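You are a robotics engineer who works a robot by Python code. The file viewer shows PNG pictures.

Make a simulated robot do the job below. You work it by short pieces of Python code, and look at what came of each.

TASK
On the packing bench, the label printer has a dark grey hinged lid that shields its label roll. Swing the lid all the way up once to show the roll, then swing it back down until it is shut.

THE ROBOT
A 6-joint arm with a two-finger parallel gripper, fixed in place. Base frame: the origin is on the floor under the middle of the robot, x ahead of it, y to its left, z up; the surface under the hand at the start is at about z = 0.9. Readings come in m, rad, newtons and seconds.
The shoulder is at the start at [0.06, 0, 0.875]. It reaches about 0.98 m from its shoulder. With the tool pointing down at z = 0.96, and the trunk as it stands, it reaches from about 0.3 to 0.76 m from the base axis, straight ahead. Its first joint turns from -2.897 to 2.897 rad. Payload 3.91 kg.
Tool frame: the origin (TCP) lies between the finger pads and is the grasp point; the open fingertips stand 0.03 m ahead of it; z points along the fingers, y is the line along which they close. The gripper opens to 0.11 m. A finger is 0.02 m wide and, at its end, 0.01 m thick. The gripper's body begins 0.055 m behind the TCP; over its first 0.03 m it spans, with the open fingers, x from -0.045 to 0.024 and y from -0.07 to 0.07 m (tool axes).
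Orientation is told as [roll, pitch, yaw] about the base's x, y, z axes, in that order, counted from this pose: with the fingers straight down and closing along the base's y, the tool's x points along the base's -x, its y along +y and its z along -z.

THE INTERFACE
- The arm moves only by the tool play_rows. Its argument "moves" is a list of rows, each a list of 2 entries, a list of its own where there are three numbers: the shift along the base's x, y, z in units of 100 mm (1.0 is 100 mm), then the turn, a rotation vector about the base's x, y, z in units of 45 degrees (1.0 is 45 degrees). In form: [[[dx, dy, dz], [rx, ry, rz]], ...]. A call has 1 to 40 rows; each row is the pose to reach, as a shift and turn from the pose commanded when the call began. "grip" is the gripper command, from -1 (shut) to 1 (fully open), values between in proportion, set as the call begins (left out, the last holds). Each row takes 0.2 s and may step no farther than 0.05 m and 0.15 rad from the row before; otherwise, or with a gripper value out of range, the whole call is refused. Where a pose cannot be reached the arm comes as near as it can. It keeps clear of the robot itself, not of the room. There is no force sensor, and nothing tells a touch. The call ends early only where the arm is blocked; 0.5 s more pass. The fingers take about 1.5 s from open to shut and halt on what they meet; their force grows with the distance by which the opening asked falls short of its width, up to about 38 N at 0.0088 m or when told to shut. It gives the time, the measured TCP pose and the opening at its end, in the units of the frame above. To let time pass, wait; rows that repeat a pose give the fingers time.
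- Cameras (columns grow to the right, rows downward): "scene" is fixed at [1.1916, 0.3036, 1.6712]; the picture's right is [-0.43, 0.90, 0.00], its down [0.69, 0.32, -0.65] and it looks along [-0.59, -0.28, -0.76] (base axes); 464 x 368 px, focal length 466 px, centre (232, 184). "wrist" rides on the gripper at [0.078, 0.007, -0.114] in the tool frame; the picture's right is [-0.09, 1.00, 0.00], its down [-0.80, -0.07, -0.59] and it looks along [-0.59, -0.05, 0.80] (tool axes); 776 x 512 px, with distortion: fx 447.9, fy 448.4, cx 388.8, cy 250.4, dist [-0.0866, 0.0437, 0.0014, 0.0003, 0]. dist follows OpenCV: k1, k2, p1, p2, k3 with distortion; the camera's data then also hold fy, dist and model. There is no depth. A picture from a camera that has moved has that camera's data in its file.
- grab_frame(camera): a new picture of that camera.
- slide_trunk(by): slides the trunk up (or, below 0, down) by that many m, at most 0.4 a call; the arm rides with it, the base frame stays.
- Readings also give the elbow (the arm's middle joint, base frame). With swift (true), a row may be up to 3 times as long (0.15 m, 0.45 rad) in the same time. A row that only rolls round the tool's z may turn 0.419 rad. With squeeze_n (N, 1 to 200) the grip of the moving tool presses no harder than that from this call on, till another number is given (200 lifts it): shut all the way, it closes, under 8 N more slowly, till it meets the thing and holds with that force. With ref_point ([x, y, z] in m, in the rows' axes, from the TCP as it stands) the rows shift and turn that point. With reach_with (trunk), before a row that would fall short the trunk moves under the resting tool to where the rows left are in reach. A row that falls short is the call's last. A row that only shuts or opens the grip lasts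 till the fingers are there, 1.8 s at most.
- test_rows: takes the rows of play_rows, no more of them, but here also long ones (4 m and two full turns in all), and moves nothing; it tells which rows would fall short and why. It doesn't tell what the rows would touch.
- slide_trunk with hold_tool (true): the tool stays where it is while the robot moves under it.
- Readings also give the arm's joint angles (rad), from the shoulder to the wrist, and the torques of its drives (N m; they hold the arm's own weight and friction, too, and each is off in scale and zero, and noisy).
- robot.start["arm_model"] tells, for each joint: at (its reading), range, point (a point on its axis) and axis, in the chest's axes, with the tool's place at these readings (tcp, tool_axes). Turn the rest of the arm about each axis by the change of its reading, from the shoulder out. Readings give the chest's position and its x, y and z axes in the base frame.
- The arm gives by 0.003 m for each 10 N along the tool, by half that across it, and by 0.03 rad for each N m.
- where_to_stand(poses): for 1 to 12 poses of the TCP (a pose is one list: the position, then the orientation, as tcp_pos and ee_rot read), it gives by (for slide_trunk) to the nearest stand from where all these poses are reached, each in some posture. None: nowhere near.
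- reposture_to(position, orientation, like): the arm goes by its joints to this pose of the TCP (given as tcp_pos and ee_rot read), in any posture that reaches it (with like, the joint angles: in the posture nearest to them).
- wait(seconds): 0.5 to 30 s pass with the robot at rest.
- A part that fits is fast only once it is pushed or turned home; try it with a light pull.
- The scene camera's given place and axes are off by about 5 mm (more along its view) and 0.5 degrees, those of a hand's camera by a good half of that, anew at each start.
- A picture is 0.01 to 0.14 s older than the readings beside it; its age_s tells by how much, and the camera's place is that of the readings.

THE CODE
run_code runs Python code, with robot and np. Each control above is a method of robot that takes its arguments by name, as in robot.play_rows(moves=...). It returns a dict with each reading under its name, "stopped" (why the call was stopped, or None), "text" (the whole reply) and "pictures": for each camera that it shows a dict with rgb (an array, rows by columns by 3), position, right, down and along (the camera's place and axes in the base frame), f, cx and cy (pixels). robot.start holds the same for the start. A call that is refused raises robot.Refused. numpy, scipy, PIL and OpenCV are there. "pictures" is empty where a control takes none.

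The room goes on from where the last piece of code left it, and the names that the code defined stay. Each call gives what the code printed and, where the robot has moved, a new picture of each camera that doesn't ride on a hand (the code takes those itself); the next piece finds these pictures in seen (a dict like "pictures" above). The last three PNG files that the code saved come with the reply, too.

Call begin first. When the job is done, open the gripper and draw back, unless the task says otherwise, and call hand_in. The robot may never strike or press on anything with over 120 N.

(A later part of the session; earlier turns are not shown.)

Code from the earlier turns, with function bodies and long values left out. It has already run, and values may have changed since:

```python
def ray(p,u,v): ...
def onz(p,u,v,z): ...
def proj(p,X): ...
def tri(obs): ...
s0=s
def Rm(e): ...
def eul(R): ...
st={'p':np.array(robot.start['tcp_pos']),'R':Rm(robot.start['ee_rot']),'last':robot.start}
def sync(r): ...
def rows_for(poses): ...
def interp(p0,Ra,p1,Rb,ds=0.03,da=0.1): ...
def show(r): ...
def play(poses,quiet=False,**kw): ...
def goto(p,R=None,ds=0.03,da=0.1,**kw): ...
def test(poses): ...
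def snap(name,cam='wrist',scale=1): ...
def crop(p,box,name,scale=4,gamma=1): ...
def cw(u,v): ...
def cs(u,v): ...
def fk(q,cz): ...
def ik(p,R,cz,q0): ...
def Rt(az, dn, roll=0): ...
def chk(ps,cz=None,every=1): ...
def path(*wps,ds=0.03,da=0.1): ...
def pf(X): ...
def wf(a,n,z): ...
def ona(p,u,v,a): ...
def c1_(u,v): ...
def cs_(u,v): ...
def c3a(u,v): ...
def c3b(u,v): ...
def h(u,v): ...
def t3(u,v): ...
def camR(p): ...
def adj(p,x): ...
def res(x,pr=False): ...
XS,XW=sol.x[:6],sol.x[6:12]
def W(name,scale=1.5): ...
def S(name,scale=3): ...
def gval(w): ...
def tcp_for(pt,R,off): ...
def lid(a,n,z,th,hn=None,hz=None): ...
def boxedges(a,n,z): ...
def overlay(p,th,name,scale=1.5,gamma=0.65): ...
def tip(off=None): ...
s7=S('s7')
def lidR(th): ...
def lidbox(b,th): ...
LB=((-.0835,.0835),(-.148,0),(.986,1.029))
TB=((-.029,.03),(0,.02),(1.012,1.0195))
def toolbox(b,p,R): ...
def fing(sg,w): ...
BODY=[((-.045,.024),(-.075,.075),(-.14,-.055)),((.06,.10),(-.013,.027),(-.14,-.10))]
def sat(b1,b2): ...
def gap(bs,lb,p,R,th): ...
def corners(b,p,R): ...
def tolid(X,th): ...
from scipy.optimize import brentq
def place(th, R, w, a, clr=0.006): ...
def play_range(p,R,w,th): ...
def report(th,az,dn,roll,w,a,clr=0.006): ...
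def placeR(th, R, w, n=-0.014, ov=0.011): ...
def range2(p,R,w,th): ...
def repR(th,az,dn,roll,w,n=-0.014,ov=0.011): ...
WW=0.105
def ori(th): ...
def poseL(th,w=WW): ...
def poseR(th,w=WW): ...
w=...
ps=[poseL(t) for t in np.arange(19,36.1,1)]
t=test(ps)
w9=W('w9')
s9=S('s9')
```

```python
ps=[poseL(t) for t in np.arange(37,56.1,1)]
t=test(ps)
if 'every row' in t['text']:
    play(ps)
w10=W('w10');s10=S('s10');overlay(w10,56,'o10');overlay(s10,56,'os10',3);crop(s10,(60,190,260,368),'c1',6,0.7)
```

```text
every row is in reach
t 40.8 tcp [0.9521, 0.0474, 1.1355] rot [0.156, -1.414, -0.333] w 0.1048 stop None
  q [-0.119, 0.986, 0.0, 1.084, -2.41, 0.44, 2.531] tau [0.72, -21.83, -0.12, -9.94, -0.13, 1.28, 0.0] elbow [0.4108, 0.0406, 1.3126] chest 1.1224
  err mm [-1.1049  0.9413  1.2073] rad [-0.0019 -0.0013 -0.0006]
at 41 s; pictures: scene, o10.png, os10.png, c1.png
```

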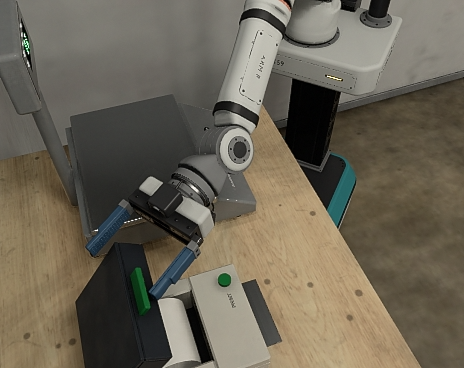

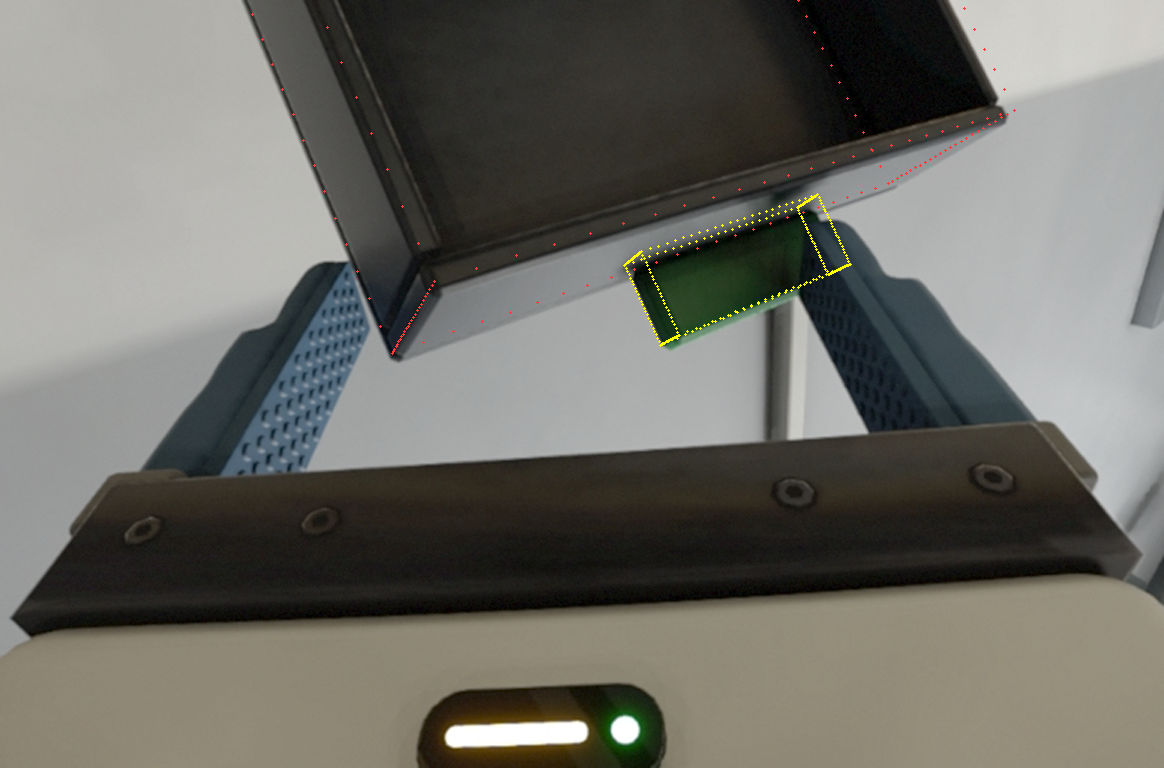

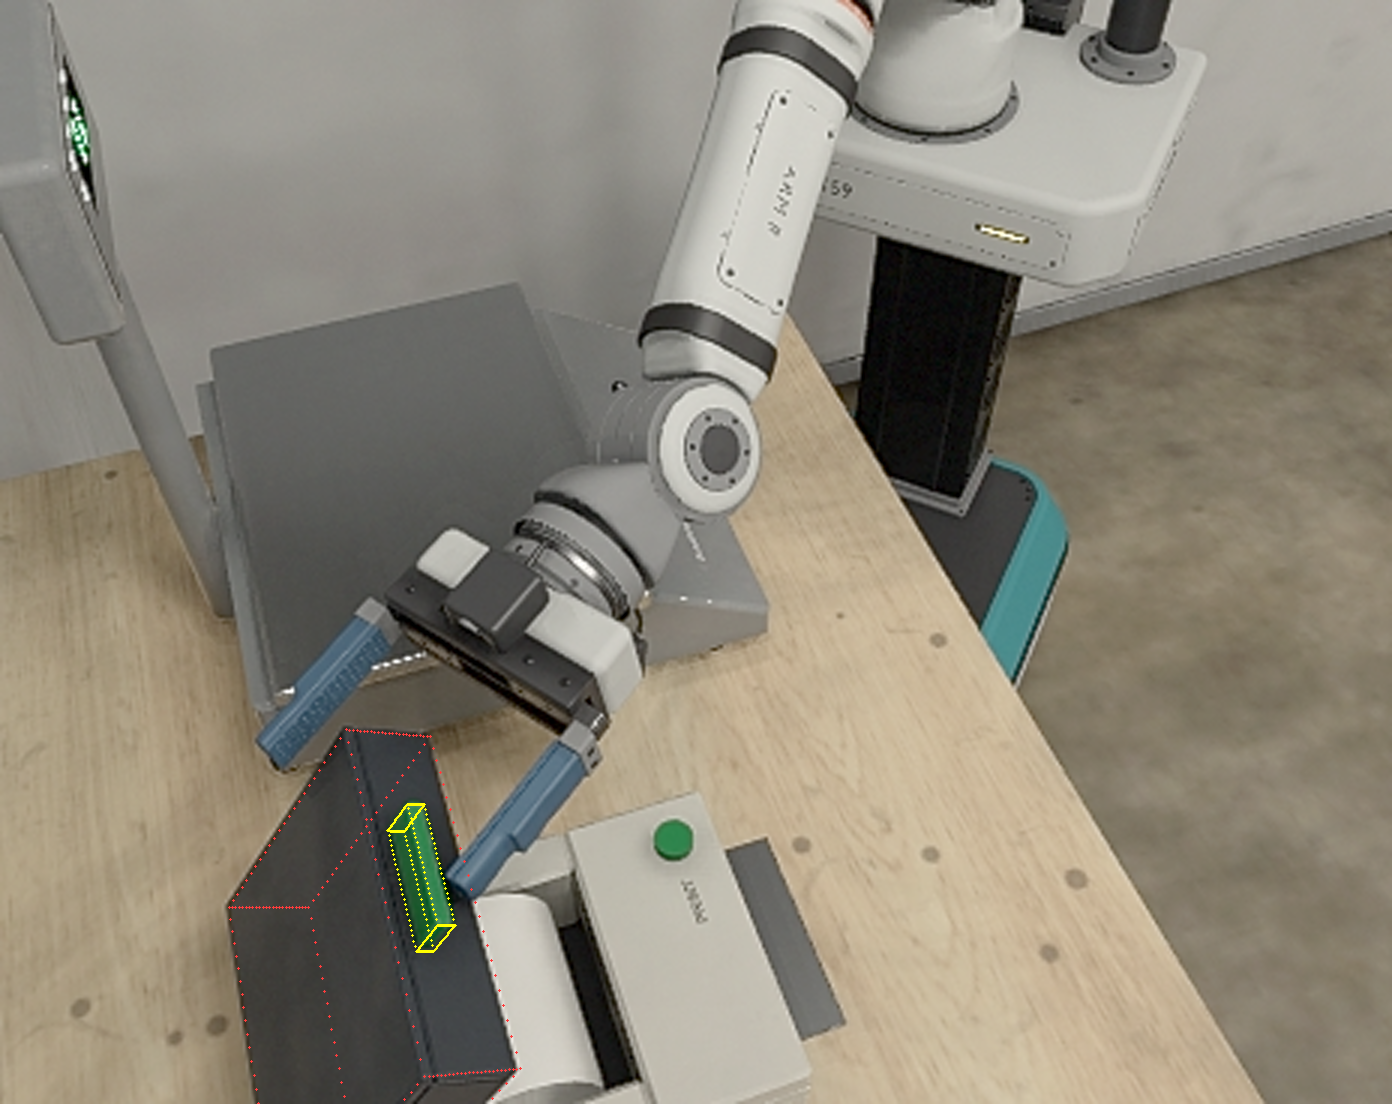

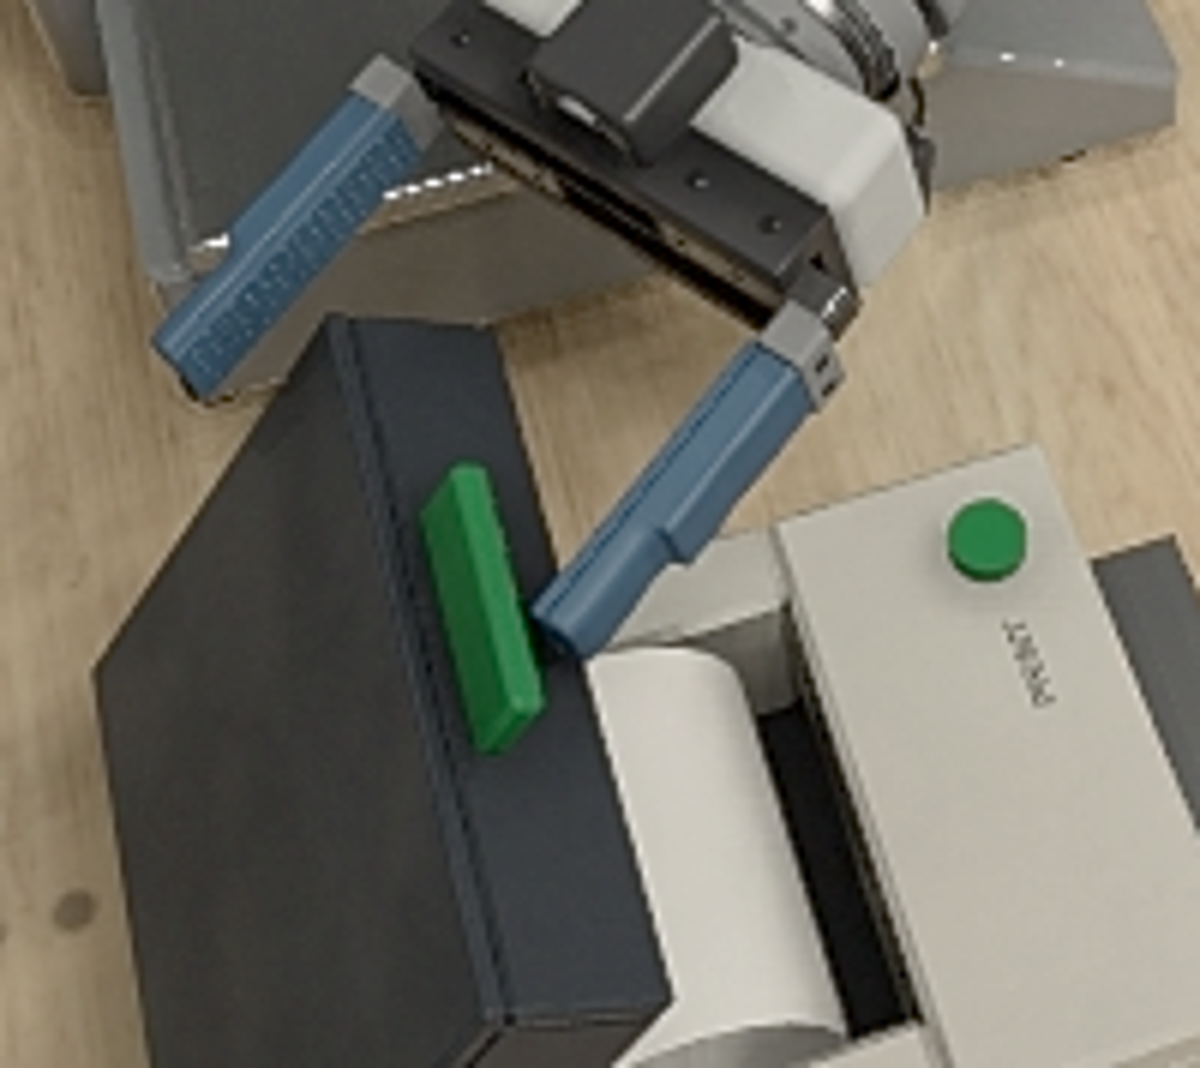

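```python
def angle(p=None):
    if p is None: p=adj(robot.grab_frame(camera='scene')['pictures']['scene'],XS)
    a=p['rgb'].astype(float);m=(a[...,1]>1.45*a[...,0])&(a[...,1]>1.3*a[...,2])&(a[...,1]>30)
    m[:240]=0;m[:,250:]=0;m[268:292,216:236]=0
    v,u=np.nonzero(m);c=np.array([u.mean()+.5,v.mean()+.5])
    ts=np.arange(-5,130,0.1);uv=proj(p,np.array([lid(0,0.011,1.016,t) for t in ts]))
    d=np.abs(uv[:,0]-c[0]);i=d.argmin();return round(float(ts[i]),1),round(float(uv[i,1]-c[1]),1),len(u)
print([angle(x) for x in (adj(s0,XS),s7,s9,s10)])
cur=56
for tgt in(62,67,72,77):
    r=play([poseL(t) for t in np.arange(cur+1,tgt+.1,1)],quiet=True);cur=tgt
    robot.wait(seconds=0.5)
    print(tgt,angle(),r['stopped'],(np.array(r['tcp_pos'])-st['p'])*1000,r['joint torques'])
w11=W('w11');s11=S('s11');th=angle(s11)[0];overlay(w11,th,'o11');crop(s11,(20,190,260,368),'c1',5,0.7)
```

```text
[(-1.0, -0.1, 473), (10.7, -5.1, 330), (35.8, -0.7, 601), (56.0, 0.3, 581)]
62 (62.2, 0.7, 537) None [-0.721   0.7982  1.4573] [0.36, -22.19, 0.07, -10.1, -0.09, 1.12, -0.02]
67 (67.2, 0.2, 483) None [-0.1522  0.7107  1.0791] [0.22, -22.97, -0.17, -9.69, -0.22, 1.22, 0.06]
72 (72.4, 1.4, 412) None [0.3561 0.4528 1.9062] [-0.03, -23.26, 0.15, -9.37, -0.11, 1.35, -0.01]
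77 (77.2, 1.2, 398) None [-0.4141  1.8446  2.1325] [0.13, -23.19, 0.1, -10.13, -0.07, 1.24, 0.03]
at 48 s; pictures: scene, s11.png, o11.png, c1.png
```

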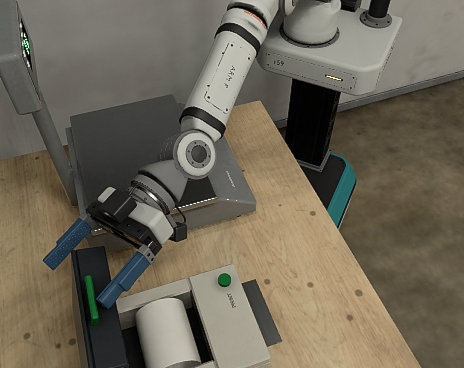

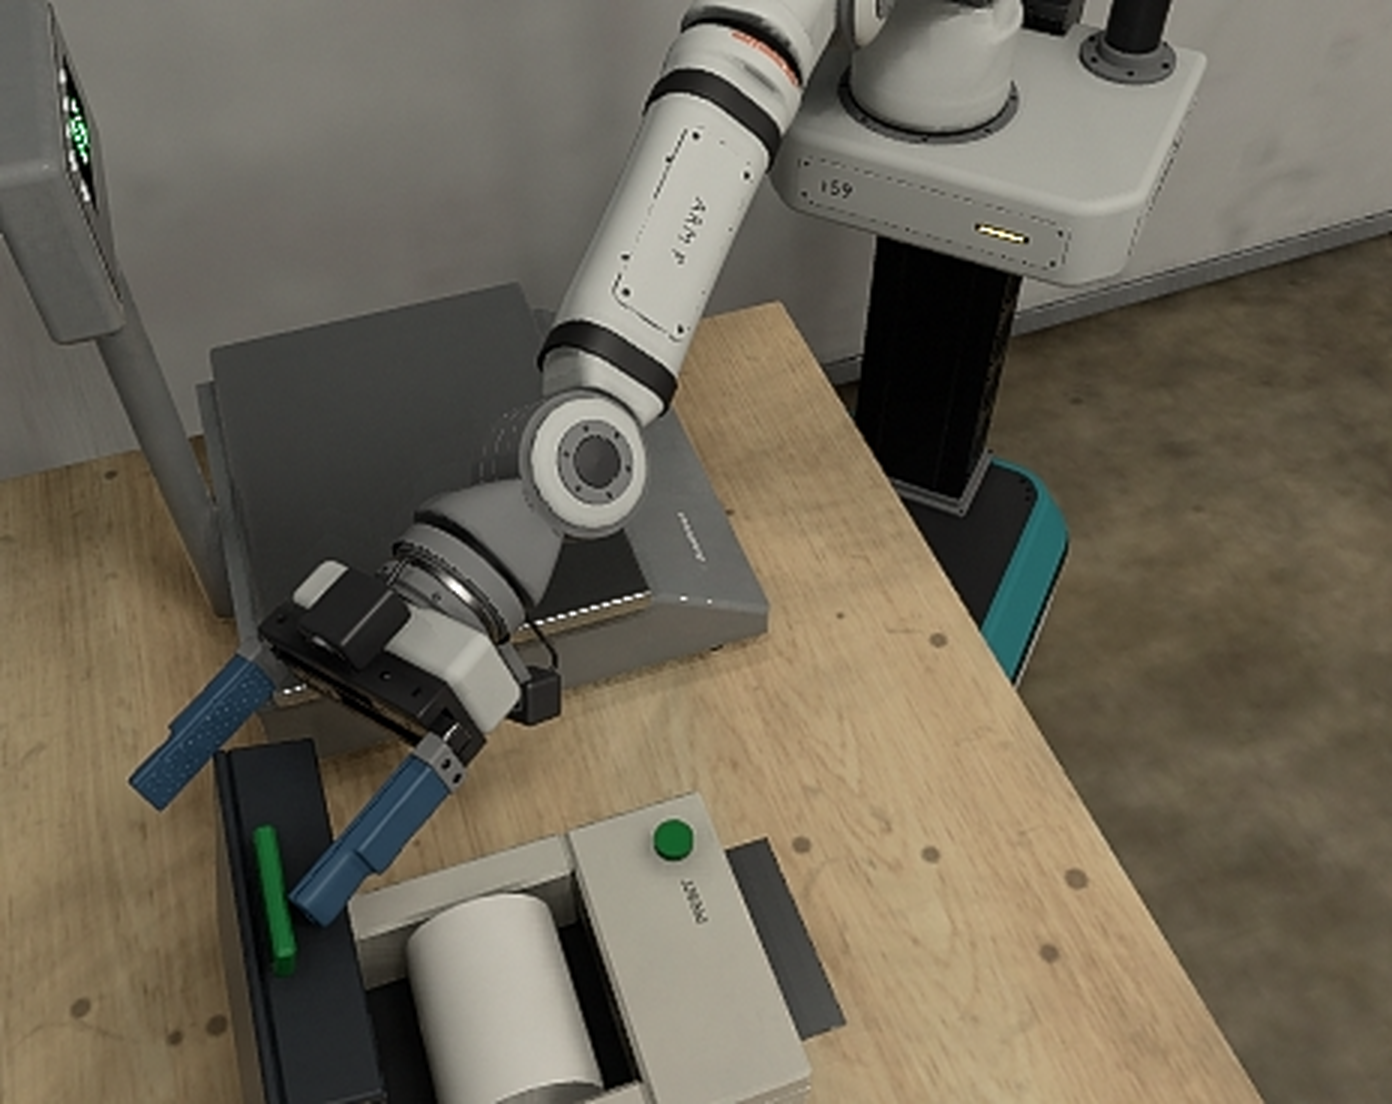

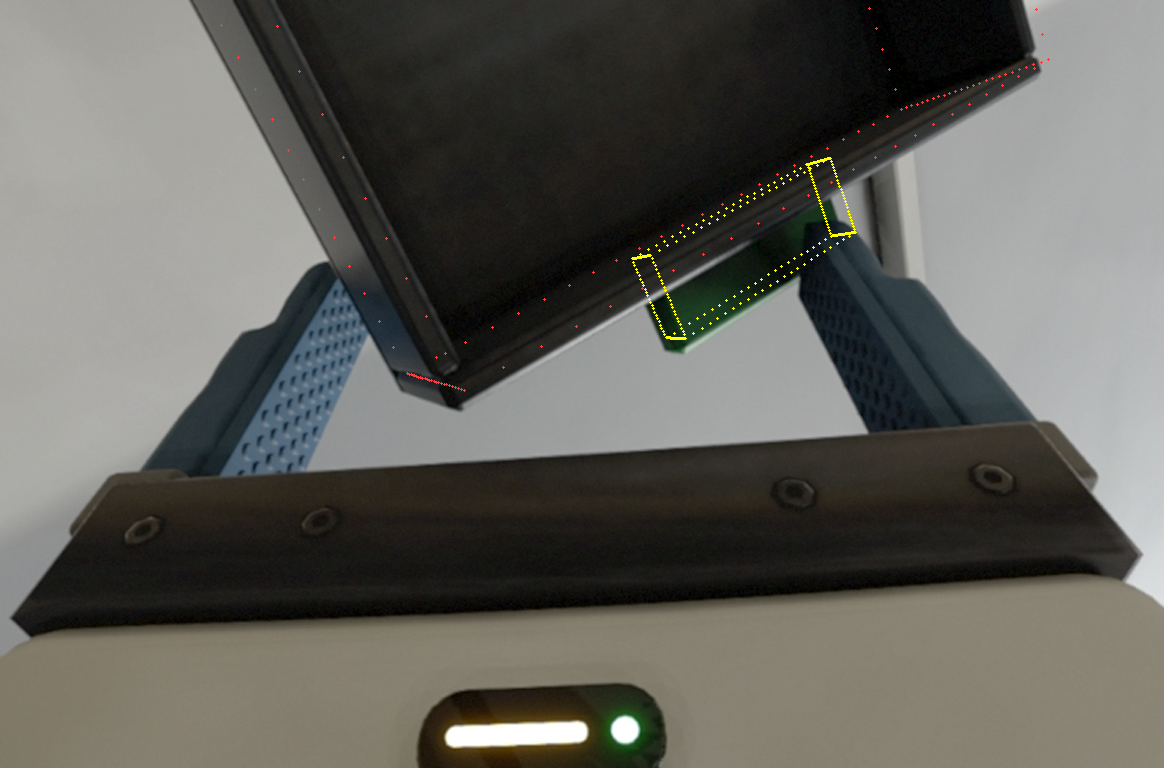

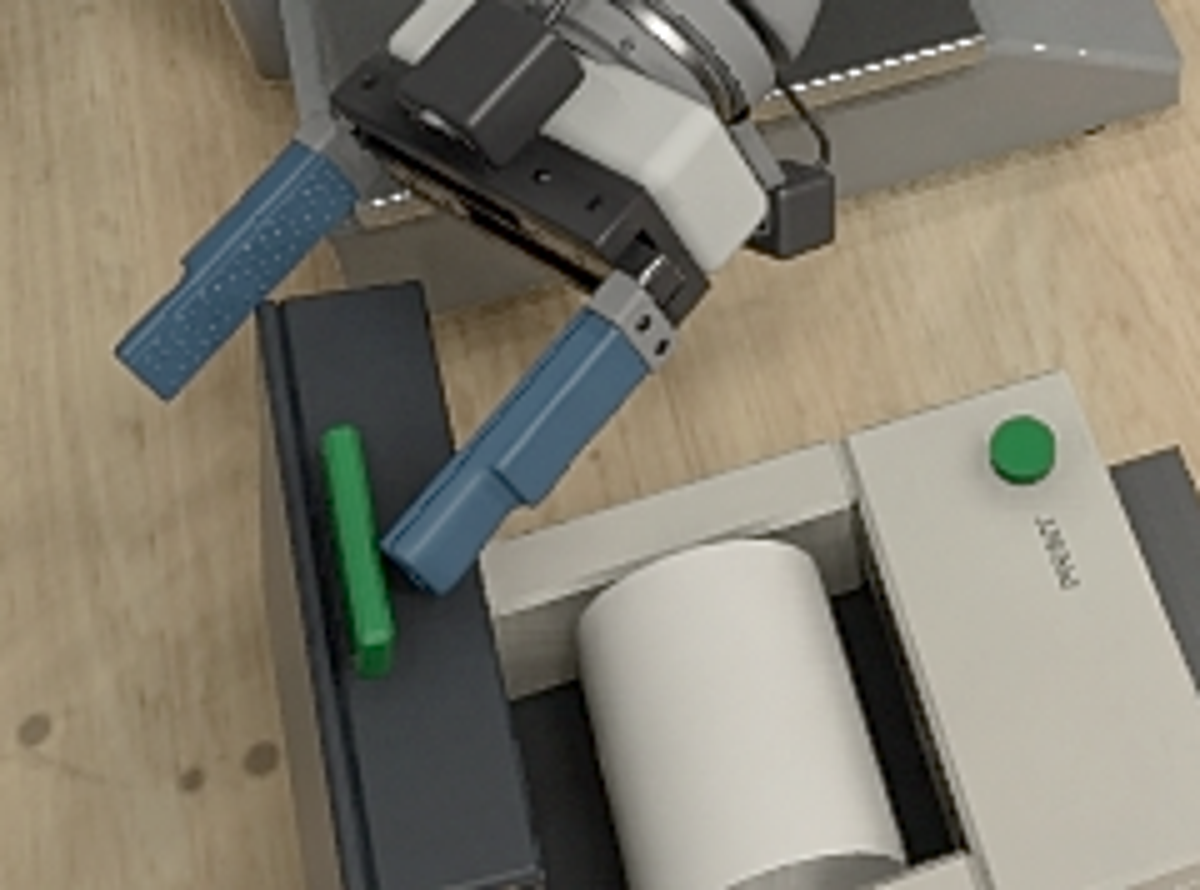

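```python
HN,HZ=-0.150,0.988
overlay(w11,angle(s11)[0],'o11')
for tgt in(80,83,86):
    ps=[poseL(t) for t in np.arange(cur+0.5,tgt+.1,0.5)]
    r=play(ps,quiet=True);cur=tgt
    robot.wait(seconds=0.8)
    a_=angle()
    print(tgt,a_,r['stopped'],(np.array(r['tcp_pos'])-st['p'])*1000,r['joint angles'],r['joint torques'])
    if a_[0]>tgt+3:break
w12=W('w12');s12=S('s12');th=angle(s12)[0];overlay(w12,th,'o12');crop(s12,(0,190,240,368),'c1',5,0.7);overlay(s12,th,'os12',3)
```

```text
80 (80.4, -0.2, 379) None [ 0.0381  1.0475 -0.6664] [-0.045, 1.134, 0.0, 0.763, -2.285, 0.276, 2.585] [0.28, -23.75, -0.08, -10.01, -0.16, 1.22, 0.05]
83 (82.9, -0.2, 387) None [-1.1148  1.5063 -0.165 ] [-0.04, 1.159, 0.0, 0.716, -2.231, 0.26, 2.55] [0.55, -23.74, -0.22, -10.45, -0.2, 0.98, 0.09]
86 (93.0, -0.6, 512) None [-0.7706 -0.6767  1.2343] [-0.03, 1.194, 0.0, 0.644, -2.14, 0.229, 2.484] [-2.52, -24.64, -0.24, -10.58, -0.23, 0.47, 0.11]
at 56 s; pictures: scene, o12.png, c1.png, os12.png
```

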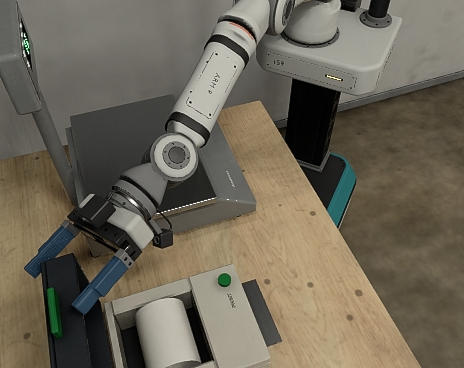

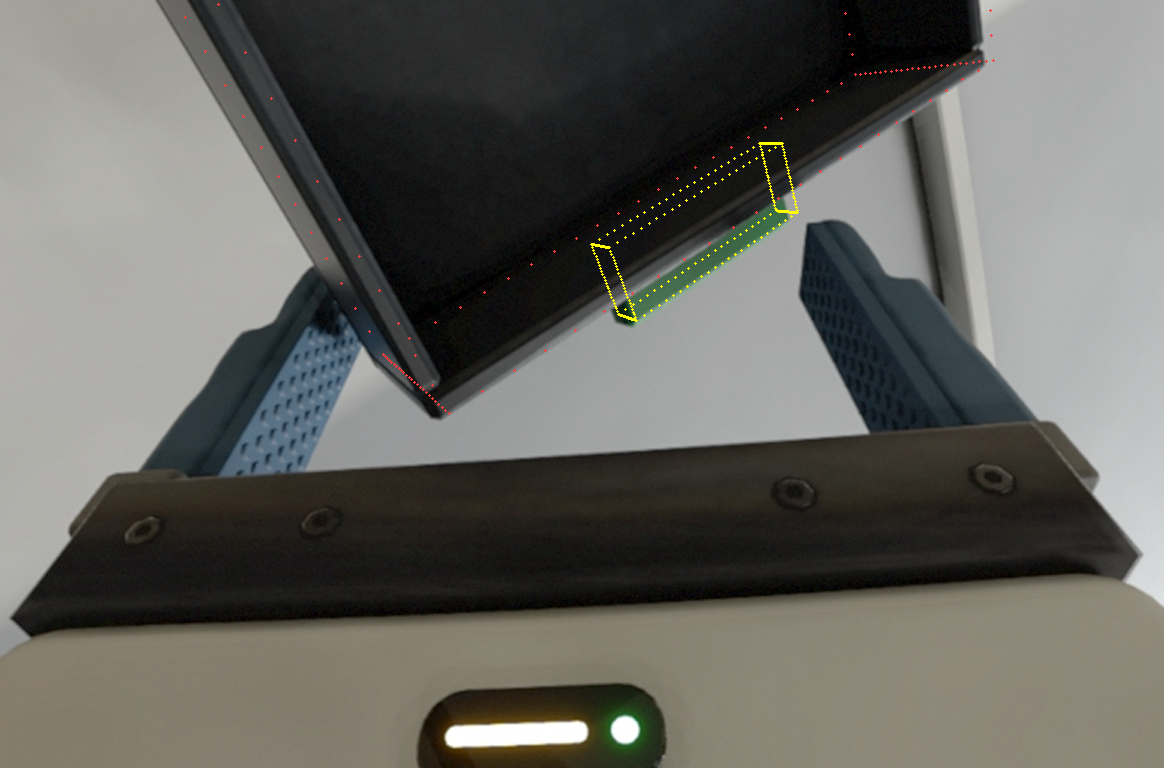

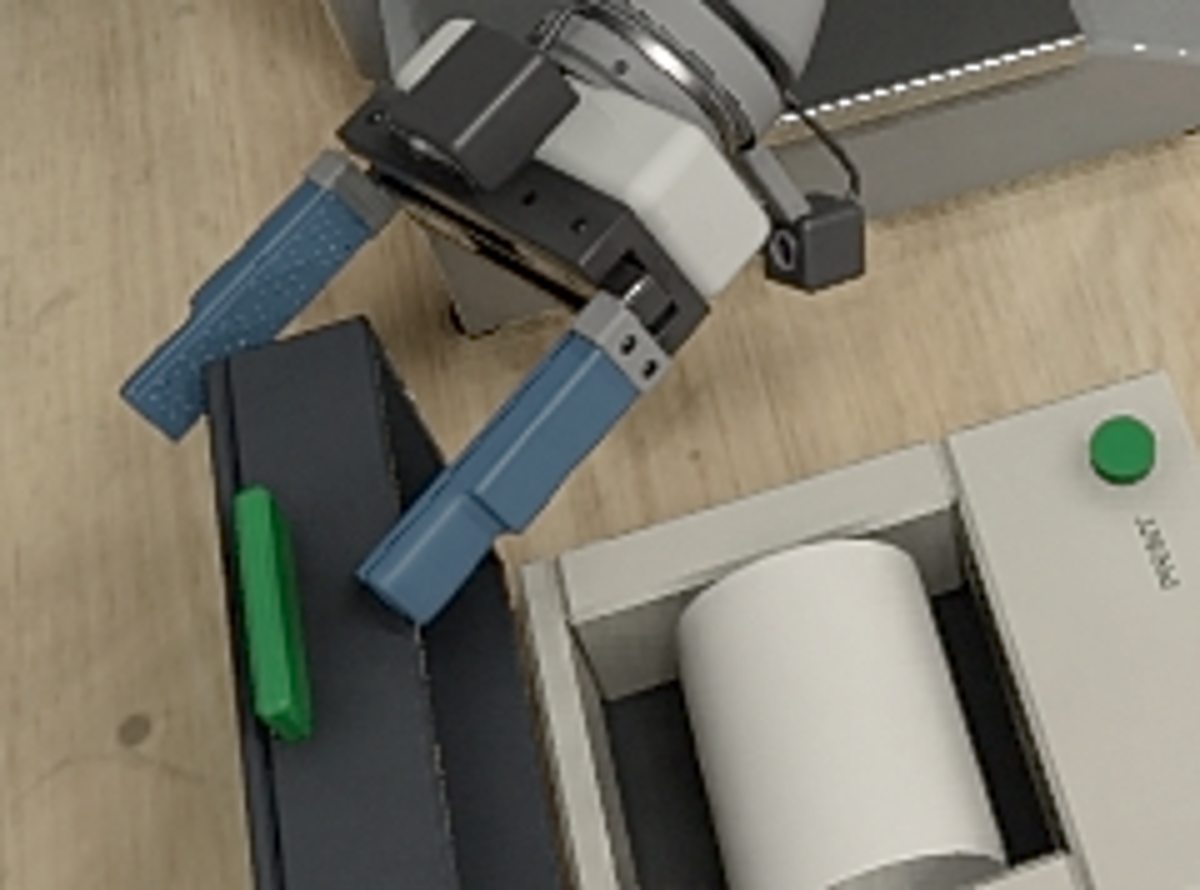

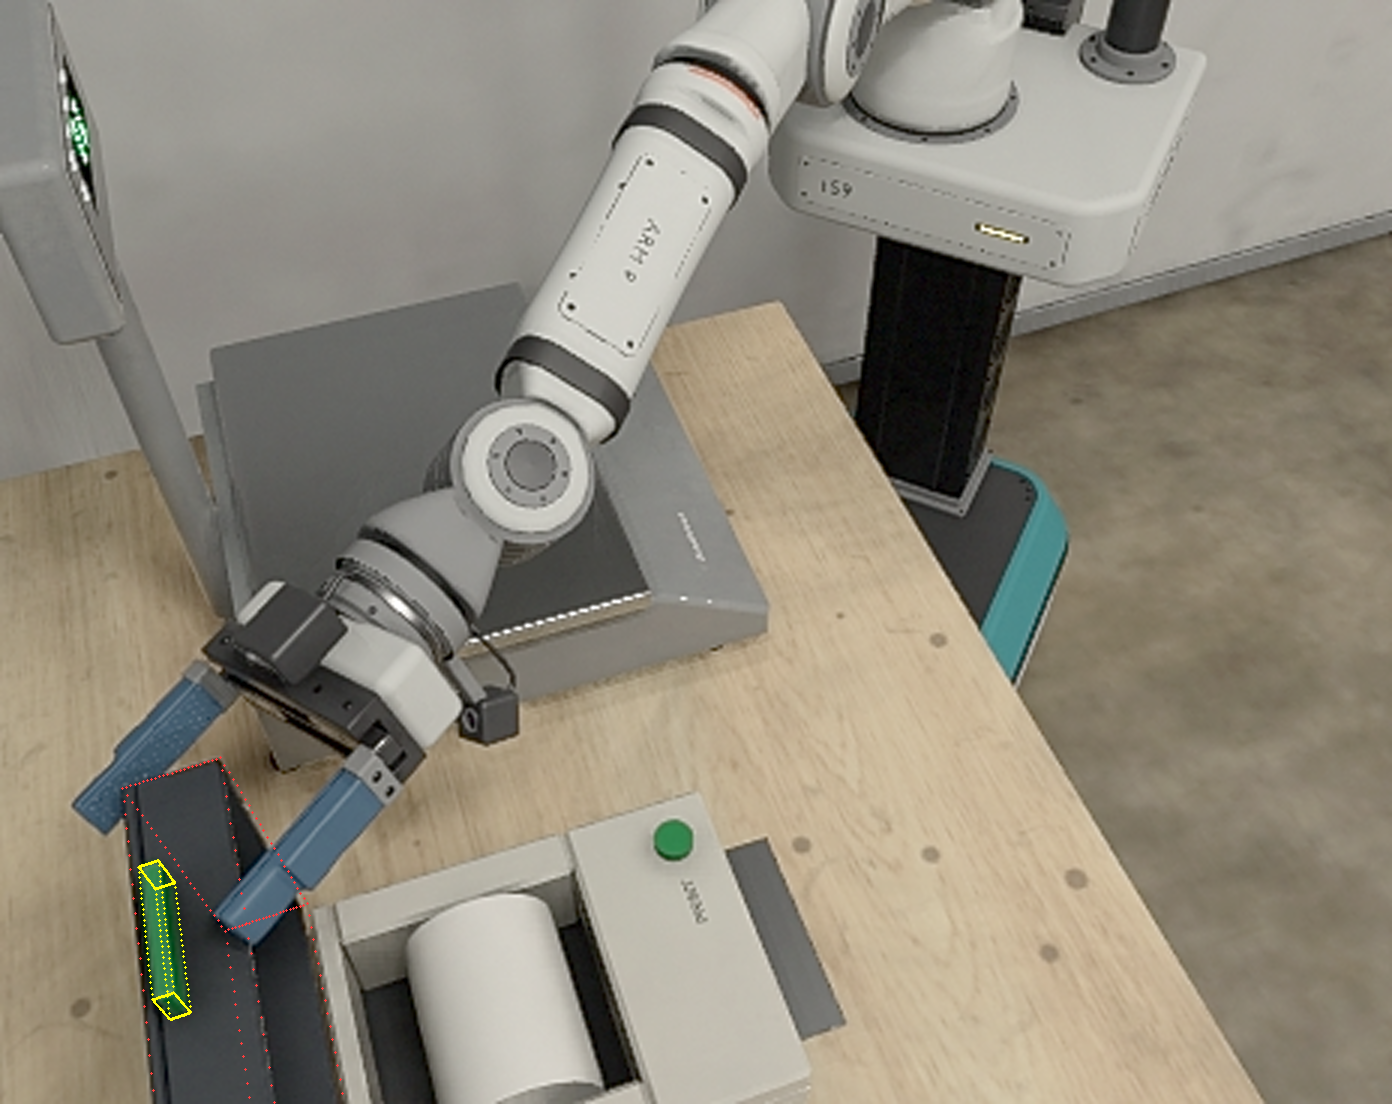

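```python
print(st['p'],[ (t,poseR(t)[0]) for t in (94,96,98)])
full=[poseR(t) for t in np.arange(96,111,1.0)]
test(full)
for tgt in(97,100,103,106):
    p,R=poseR(tgt)
    ps=interp(st['p'],st['R'],p,R,ds=0.0015)
    r=play(ps,quiet=True);cur=tgt
    robot.wait(seconds=0.8)
    a_=angle()
    print(tgt,a_,r['stopped'],'short' if 'out of reach' in r['text'] else '',(np.array(r['tcp_pos'])-st['p'])*1000,r['joint angles'],r['joint torques'])
    if a_[0]<tgt-4 or 'out of reach' in r['text']:break
w13=W('w13');s13=S('s13');th=angle(s13)[0];overlay(w13,th,'o13');crop(s13,(0,190,240,368),'c1',5,0.7);overlay(s13,th,'os13',3)
```

```text
[ 1.0136 -0.0117  1.1429] [(94, array([ 1.0122, -0.0126,  1.1406])), (96, array([ 1.0151, -0.0161,  1.1395])), (98, array([ 1.018 , -0.0195,  1.1383]))]
every row is in reach
97 (94.8, -0.3, 540) None  [0.645  1.4057 1.1386] [-0.021, 1.222, 0.0, 0.6, -2.138, 0.215, 2.564] [-1.1, -23.35, -0.19, -10.2, 0.03, 0.41, 0.14]
100 (97.0, -1.0, 565) None  [-0.1475  2.2906  1.3177] [-0.016, 1.239, 0.0, 0.572, -2.136, 0.204, 2.585] [0.22, -23.7, 0.03, -10.68, -0.06, 0.73, 0.04]
103 (100.4, -0.9, 610) None  [-1.8056  1.7804  1.7557] [-0.007, 1.269, 0.0, 0.517, -2.059, 0.183, 2.527] [-0.01, -24.33, 0.12, -10.41, -0.21, 0.63, 0.09]
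106 (101.2, -0.9, 608) None  [1.7832 1.3613 1.6429] [0.0, 1.326, 0.0, 0.407, -1.798, 0.162, 2.29] [0.16, -24.29, -0.27, -10.6, -0.21, 0.37, 0.1]
at 65 s; pictures: scene, o13.png, c1.png, os13.png
```

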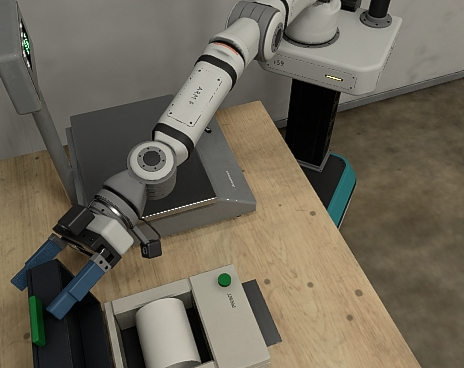

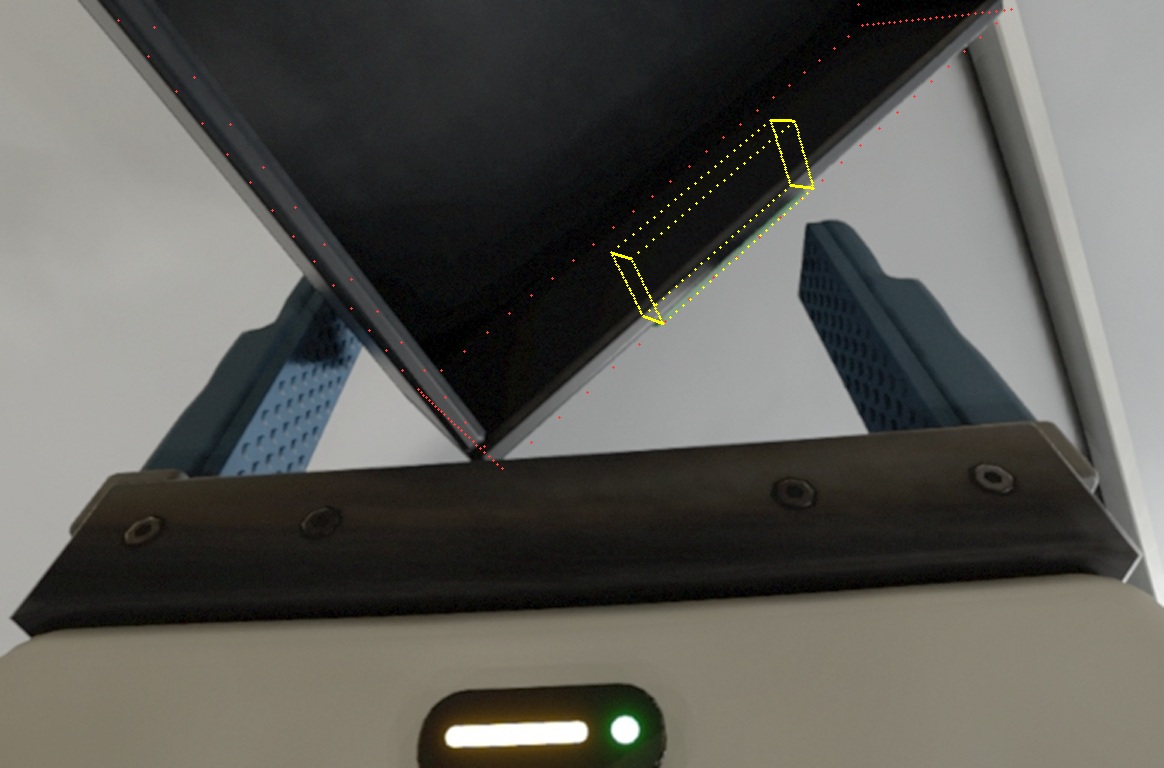

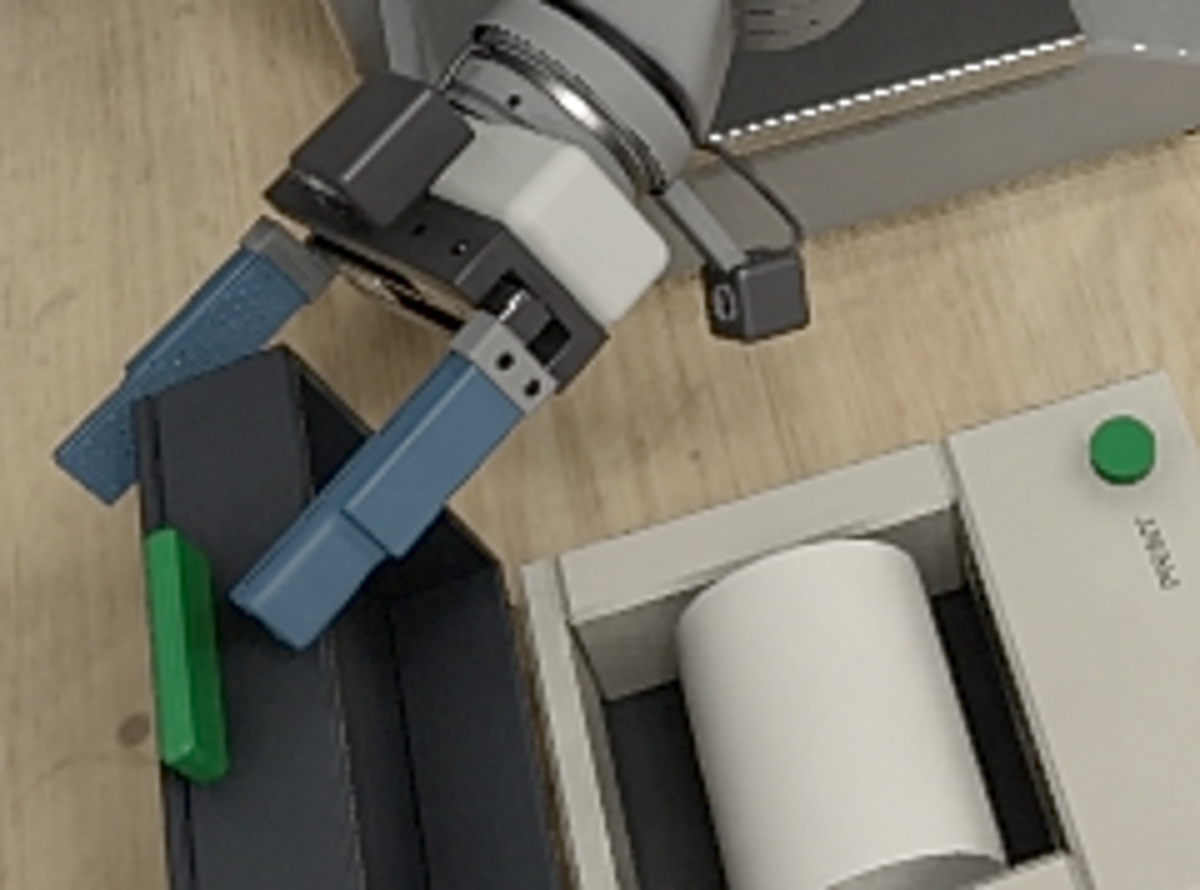

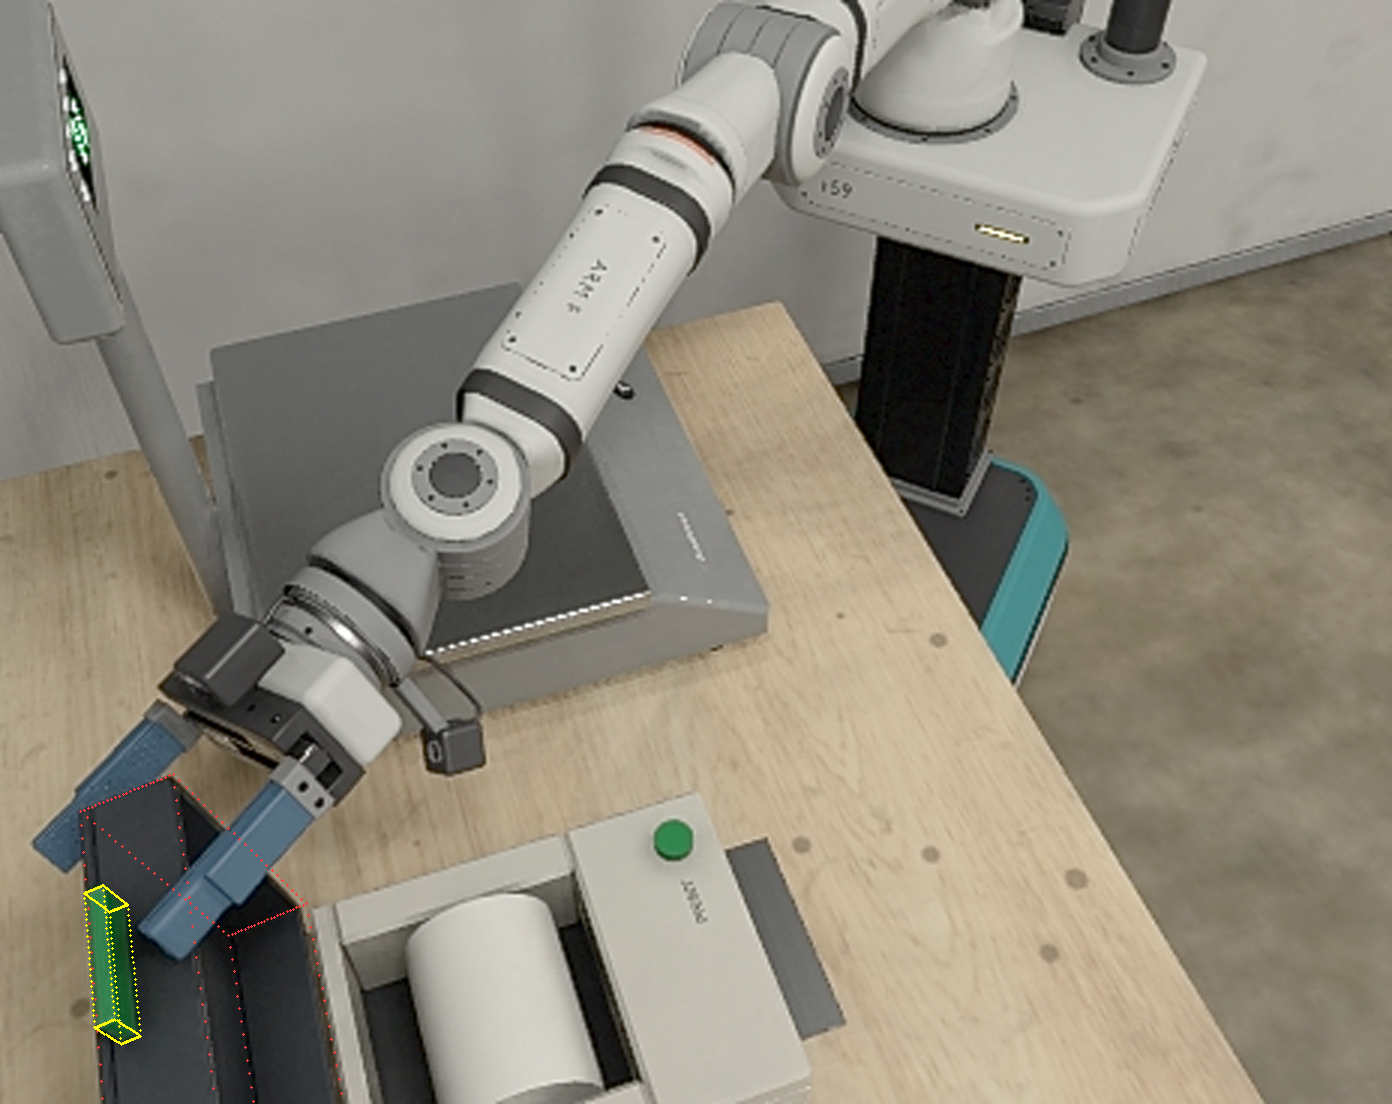

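```python
pA,RA=st['p'].copy(),st['R'].copy()
def gaps(th):
    r=st['last'];p=np.array(r['tcp_pos']);R=Rm(r['ee_rot']);w=r['grip_width']
    return dict(R=round(gap(fing(-1,w),LB,p,R,th),4),Lface=round(gap(fing(1,w),LB,p,R,th),4),Ltab=round(gap(fing(1,w),TB,p,R,th),4),body=round(gap(BODY,LB,p,R,th),4),Ltip=tolid(p+R@np.array([0,w/2+.005,.03]),th))
print(gaps(101.5))
for dy in(0.004,0.008):
    r=goto(pA+np.array([0,-dy,0]),RA,ds=0.0015,quiet=True);robot.wait(seconds=1.0)
    print(dy,angle(),gaps(101.5),r['joint torques'])
w14=W('w14');s14=S('s14');crop(s14,(0,190,240,368),'c1',5,0.7)
```

```text
{'R': np.float64(0.004), 'Lface': np.float64(0.0102), 'Ltab': np.float64(0.0186), 'body': np.float64(0.0276), 'Ltip': array([0.0066, 0.0216, 0.9903])}
0.004 (101.2, -1.1, 602) {'R': np.float64(0.0078), 'Lface': np.float64(0.0088), 'Ltab': np.float64(0.0177), 'body': np.float64(0.0294), 'Ltip': array([0.0026, 0.0202, 0.991 ])} [0.21, -24.12, 0.0, -10.6, -0.02, 0.38, 0.0]
0.008 (101.3, -1.7, 565) {'R': np.float64(0.01), 'Lface': np.float64(0.0099), 'Ltab': np.float64(0.0166), 'body': np.float64(0.0294), 'Ltip': array([0.0007, 0.0214, 0.9923])} [0.24, -24.27, -0.28, -10.25, -0.06, 0.62, -0.02]
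at 69 s; pictures: scene, w14.png, s14.png, c1.png
```

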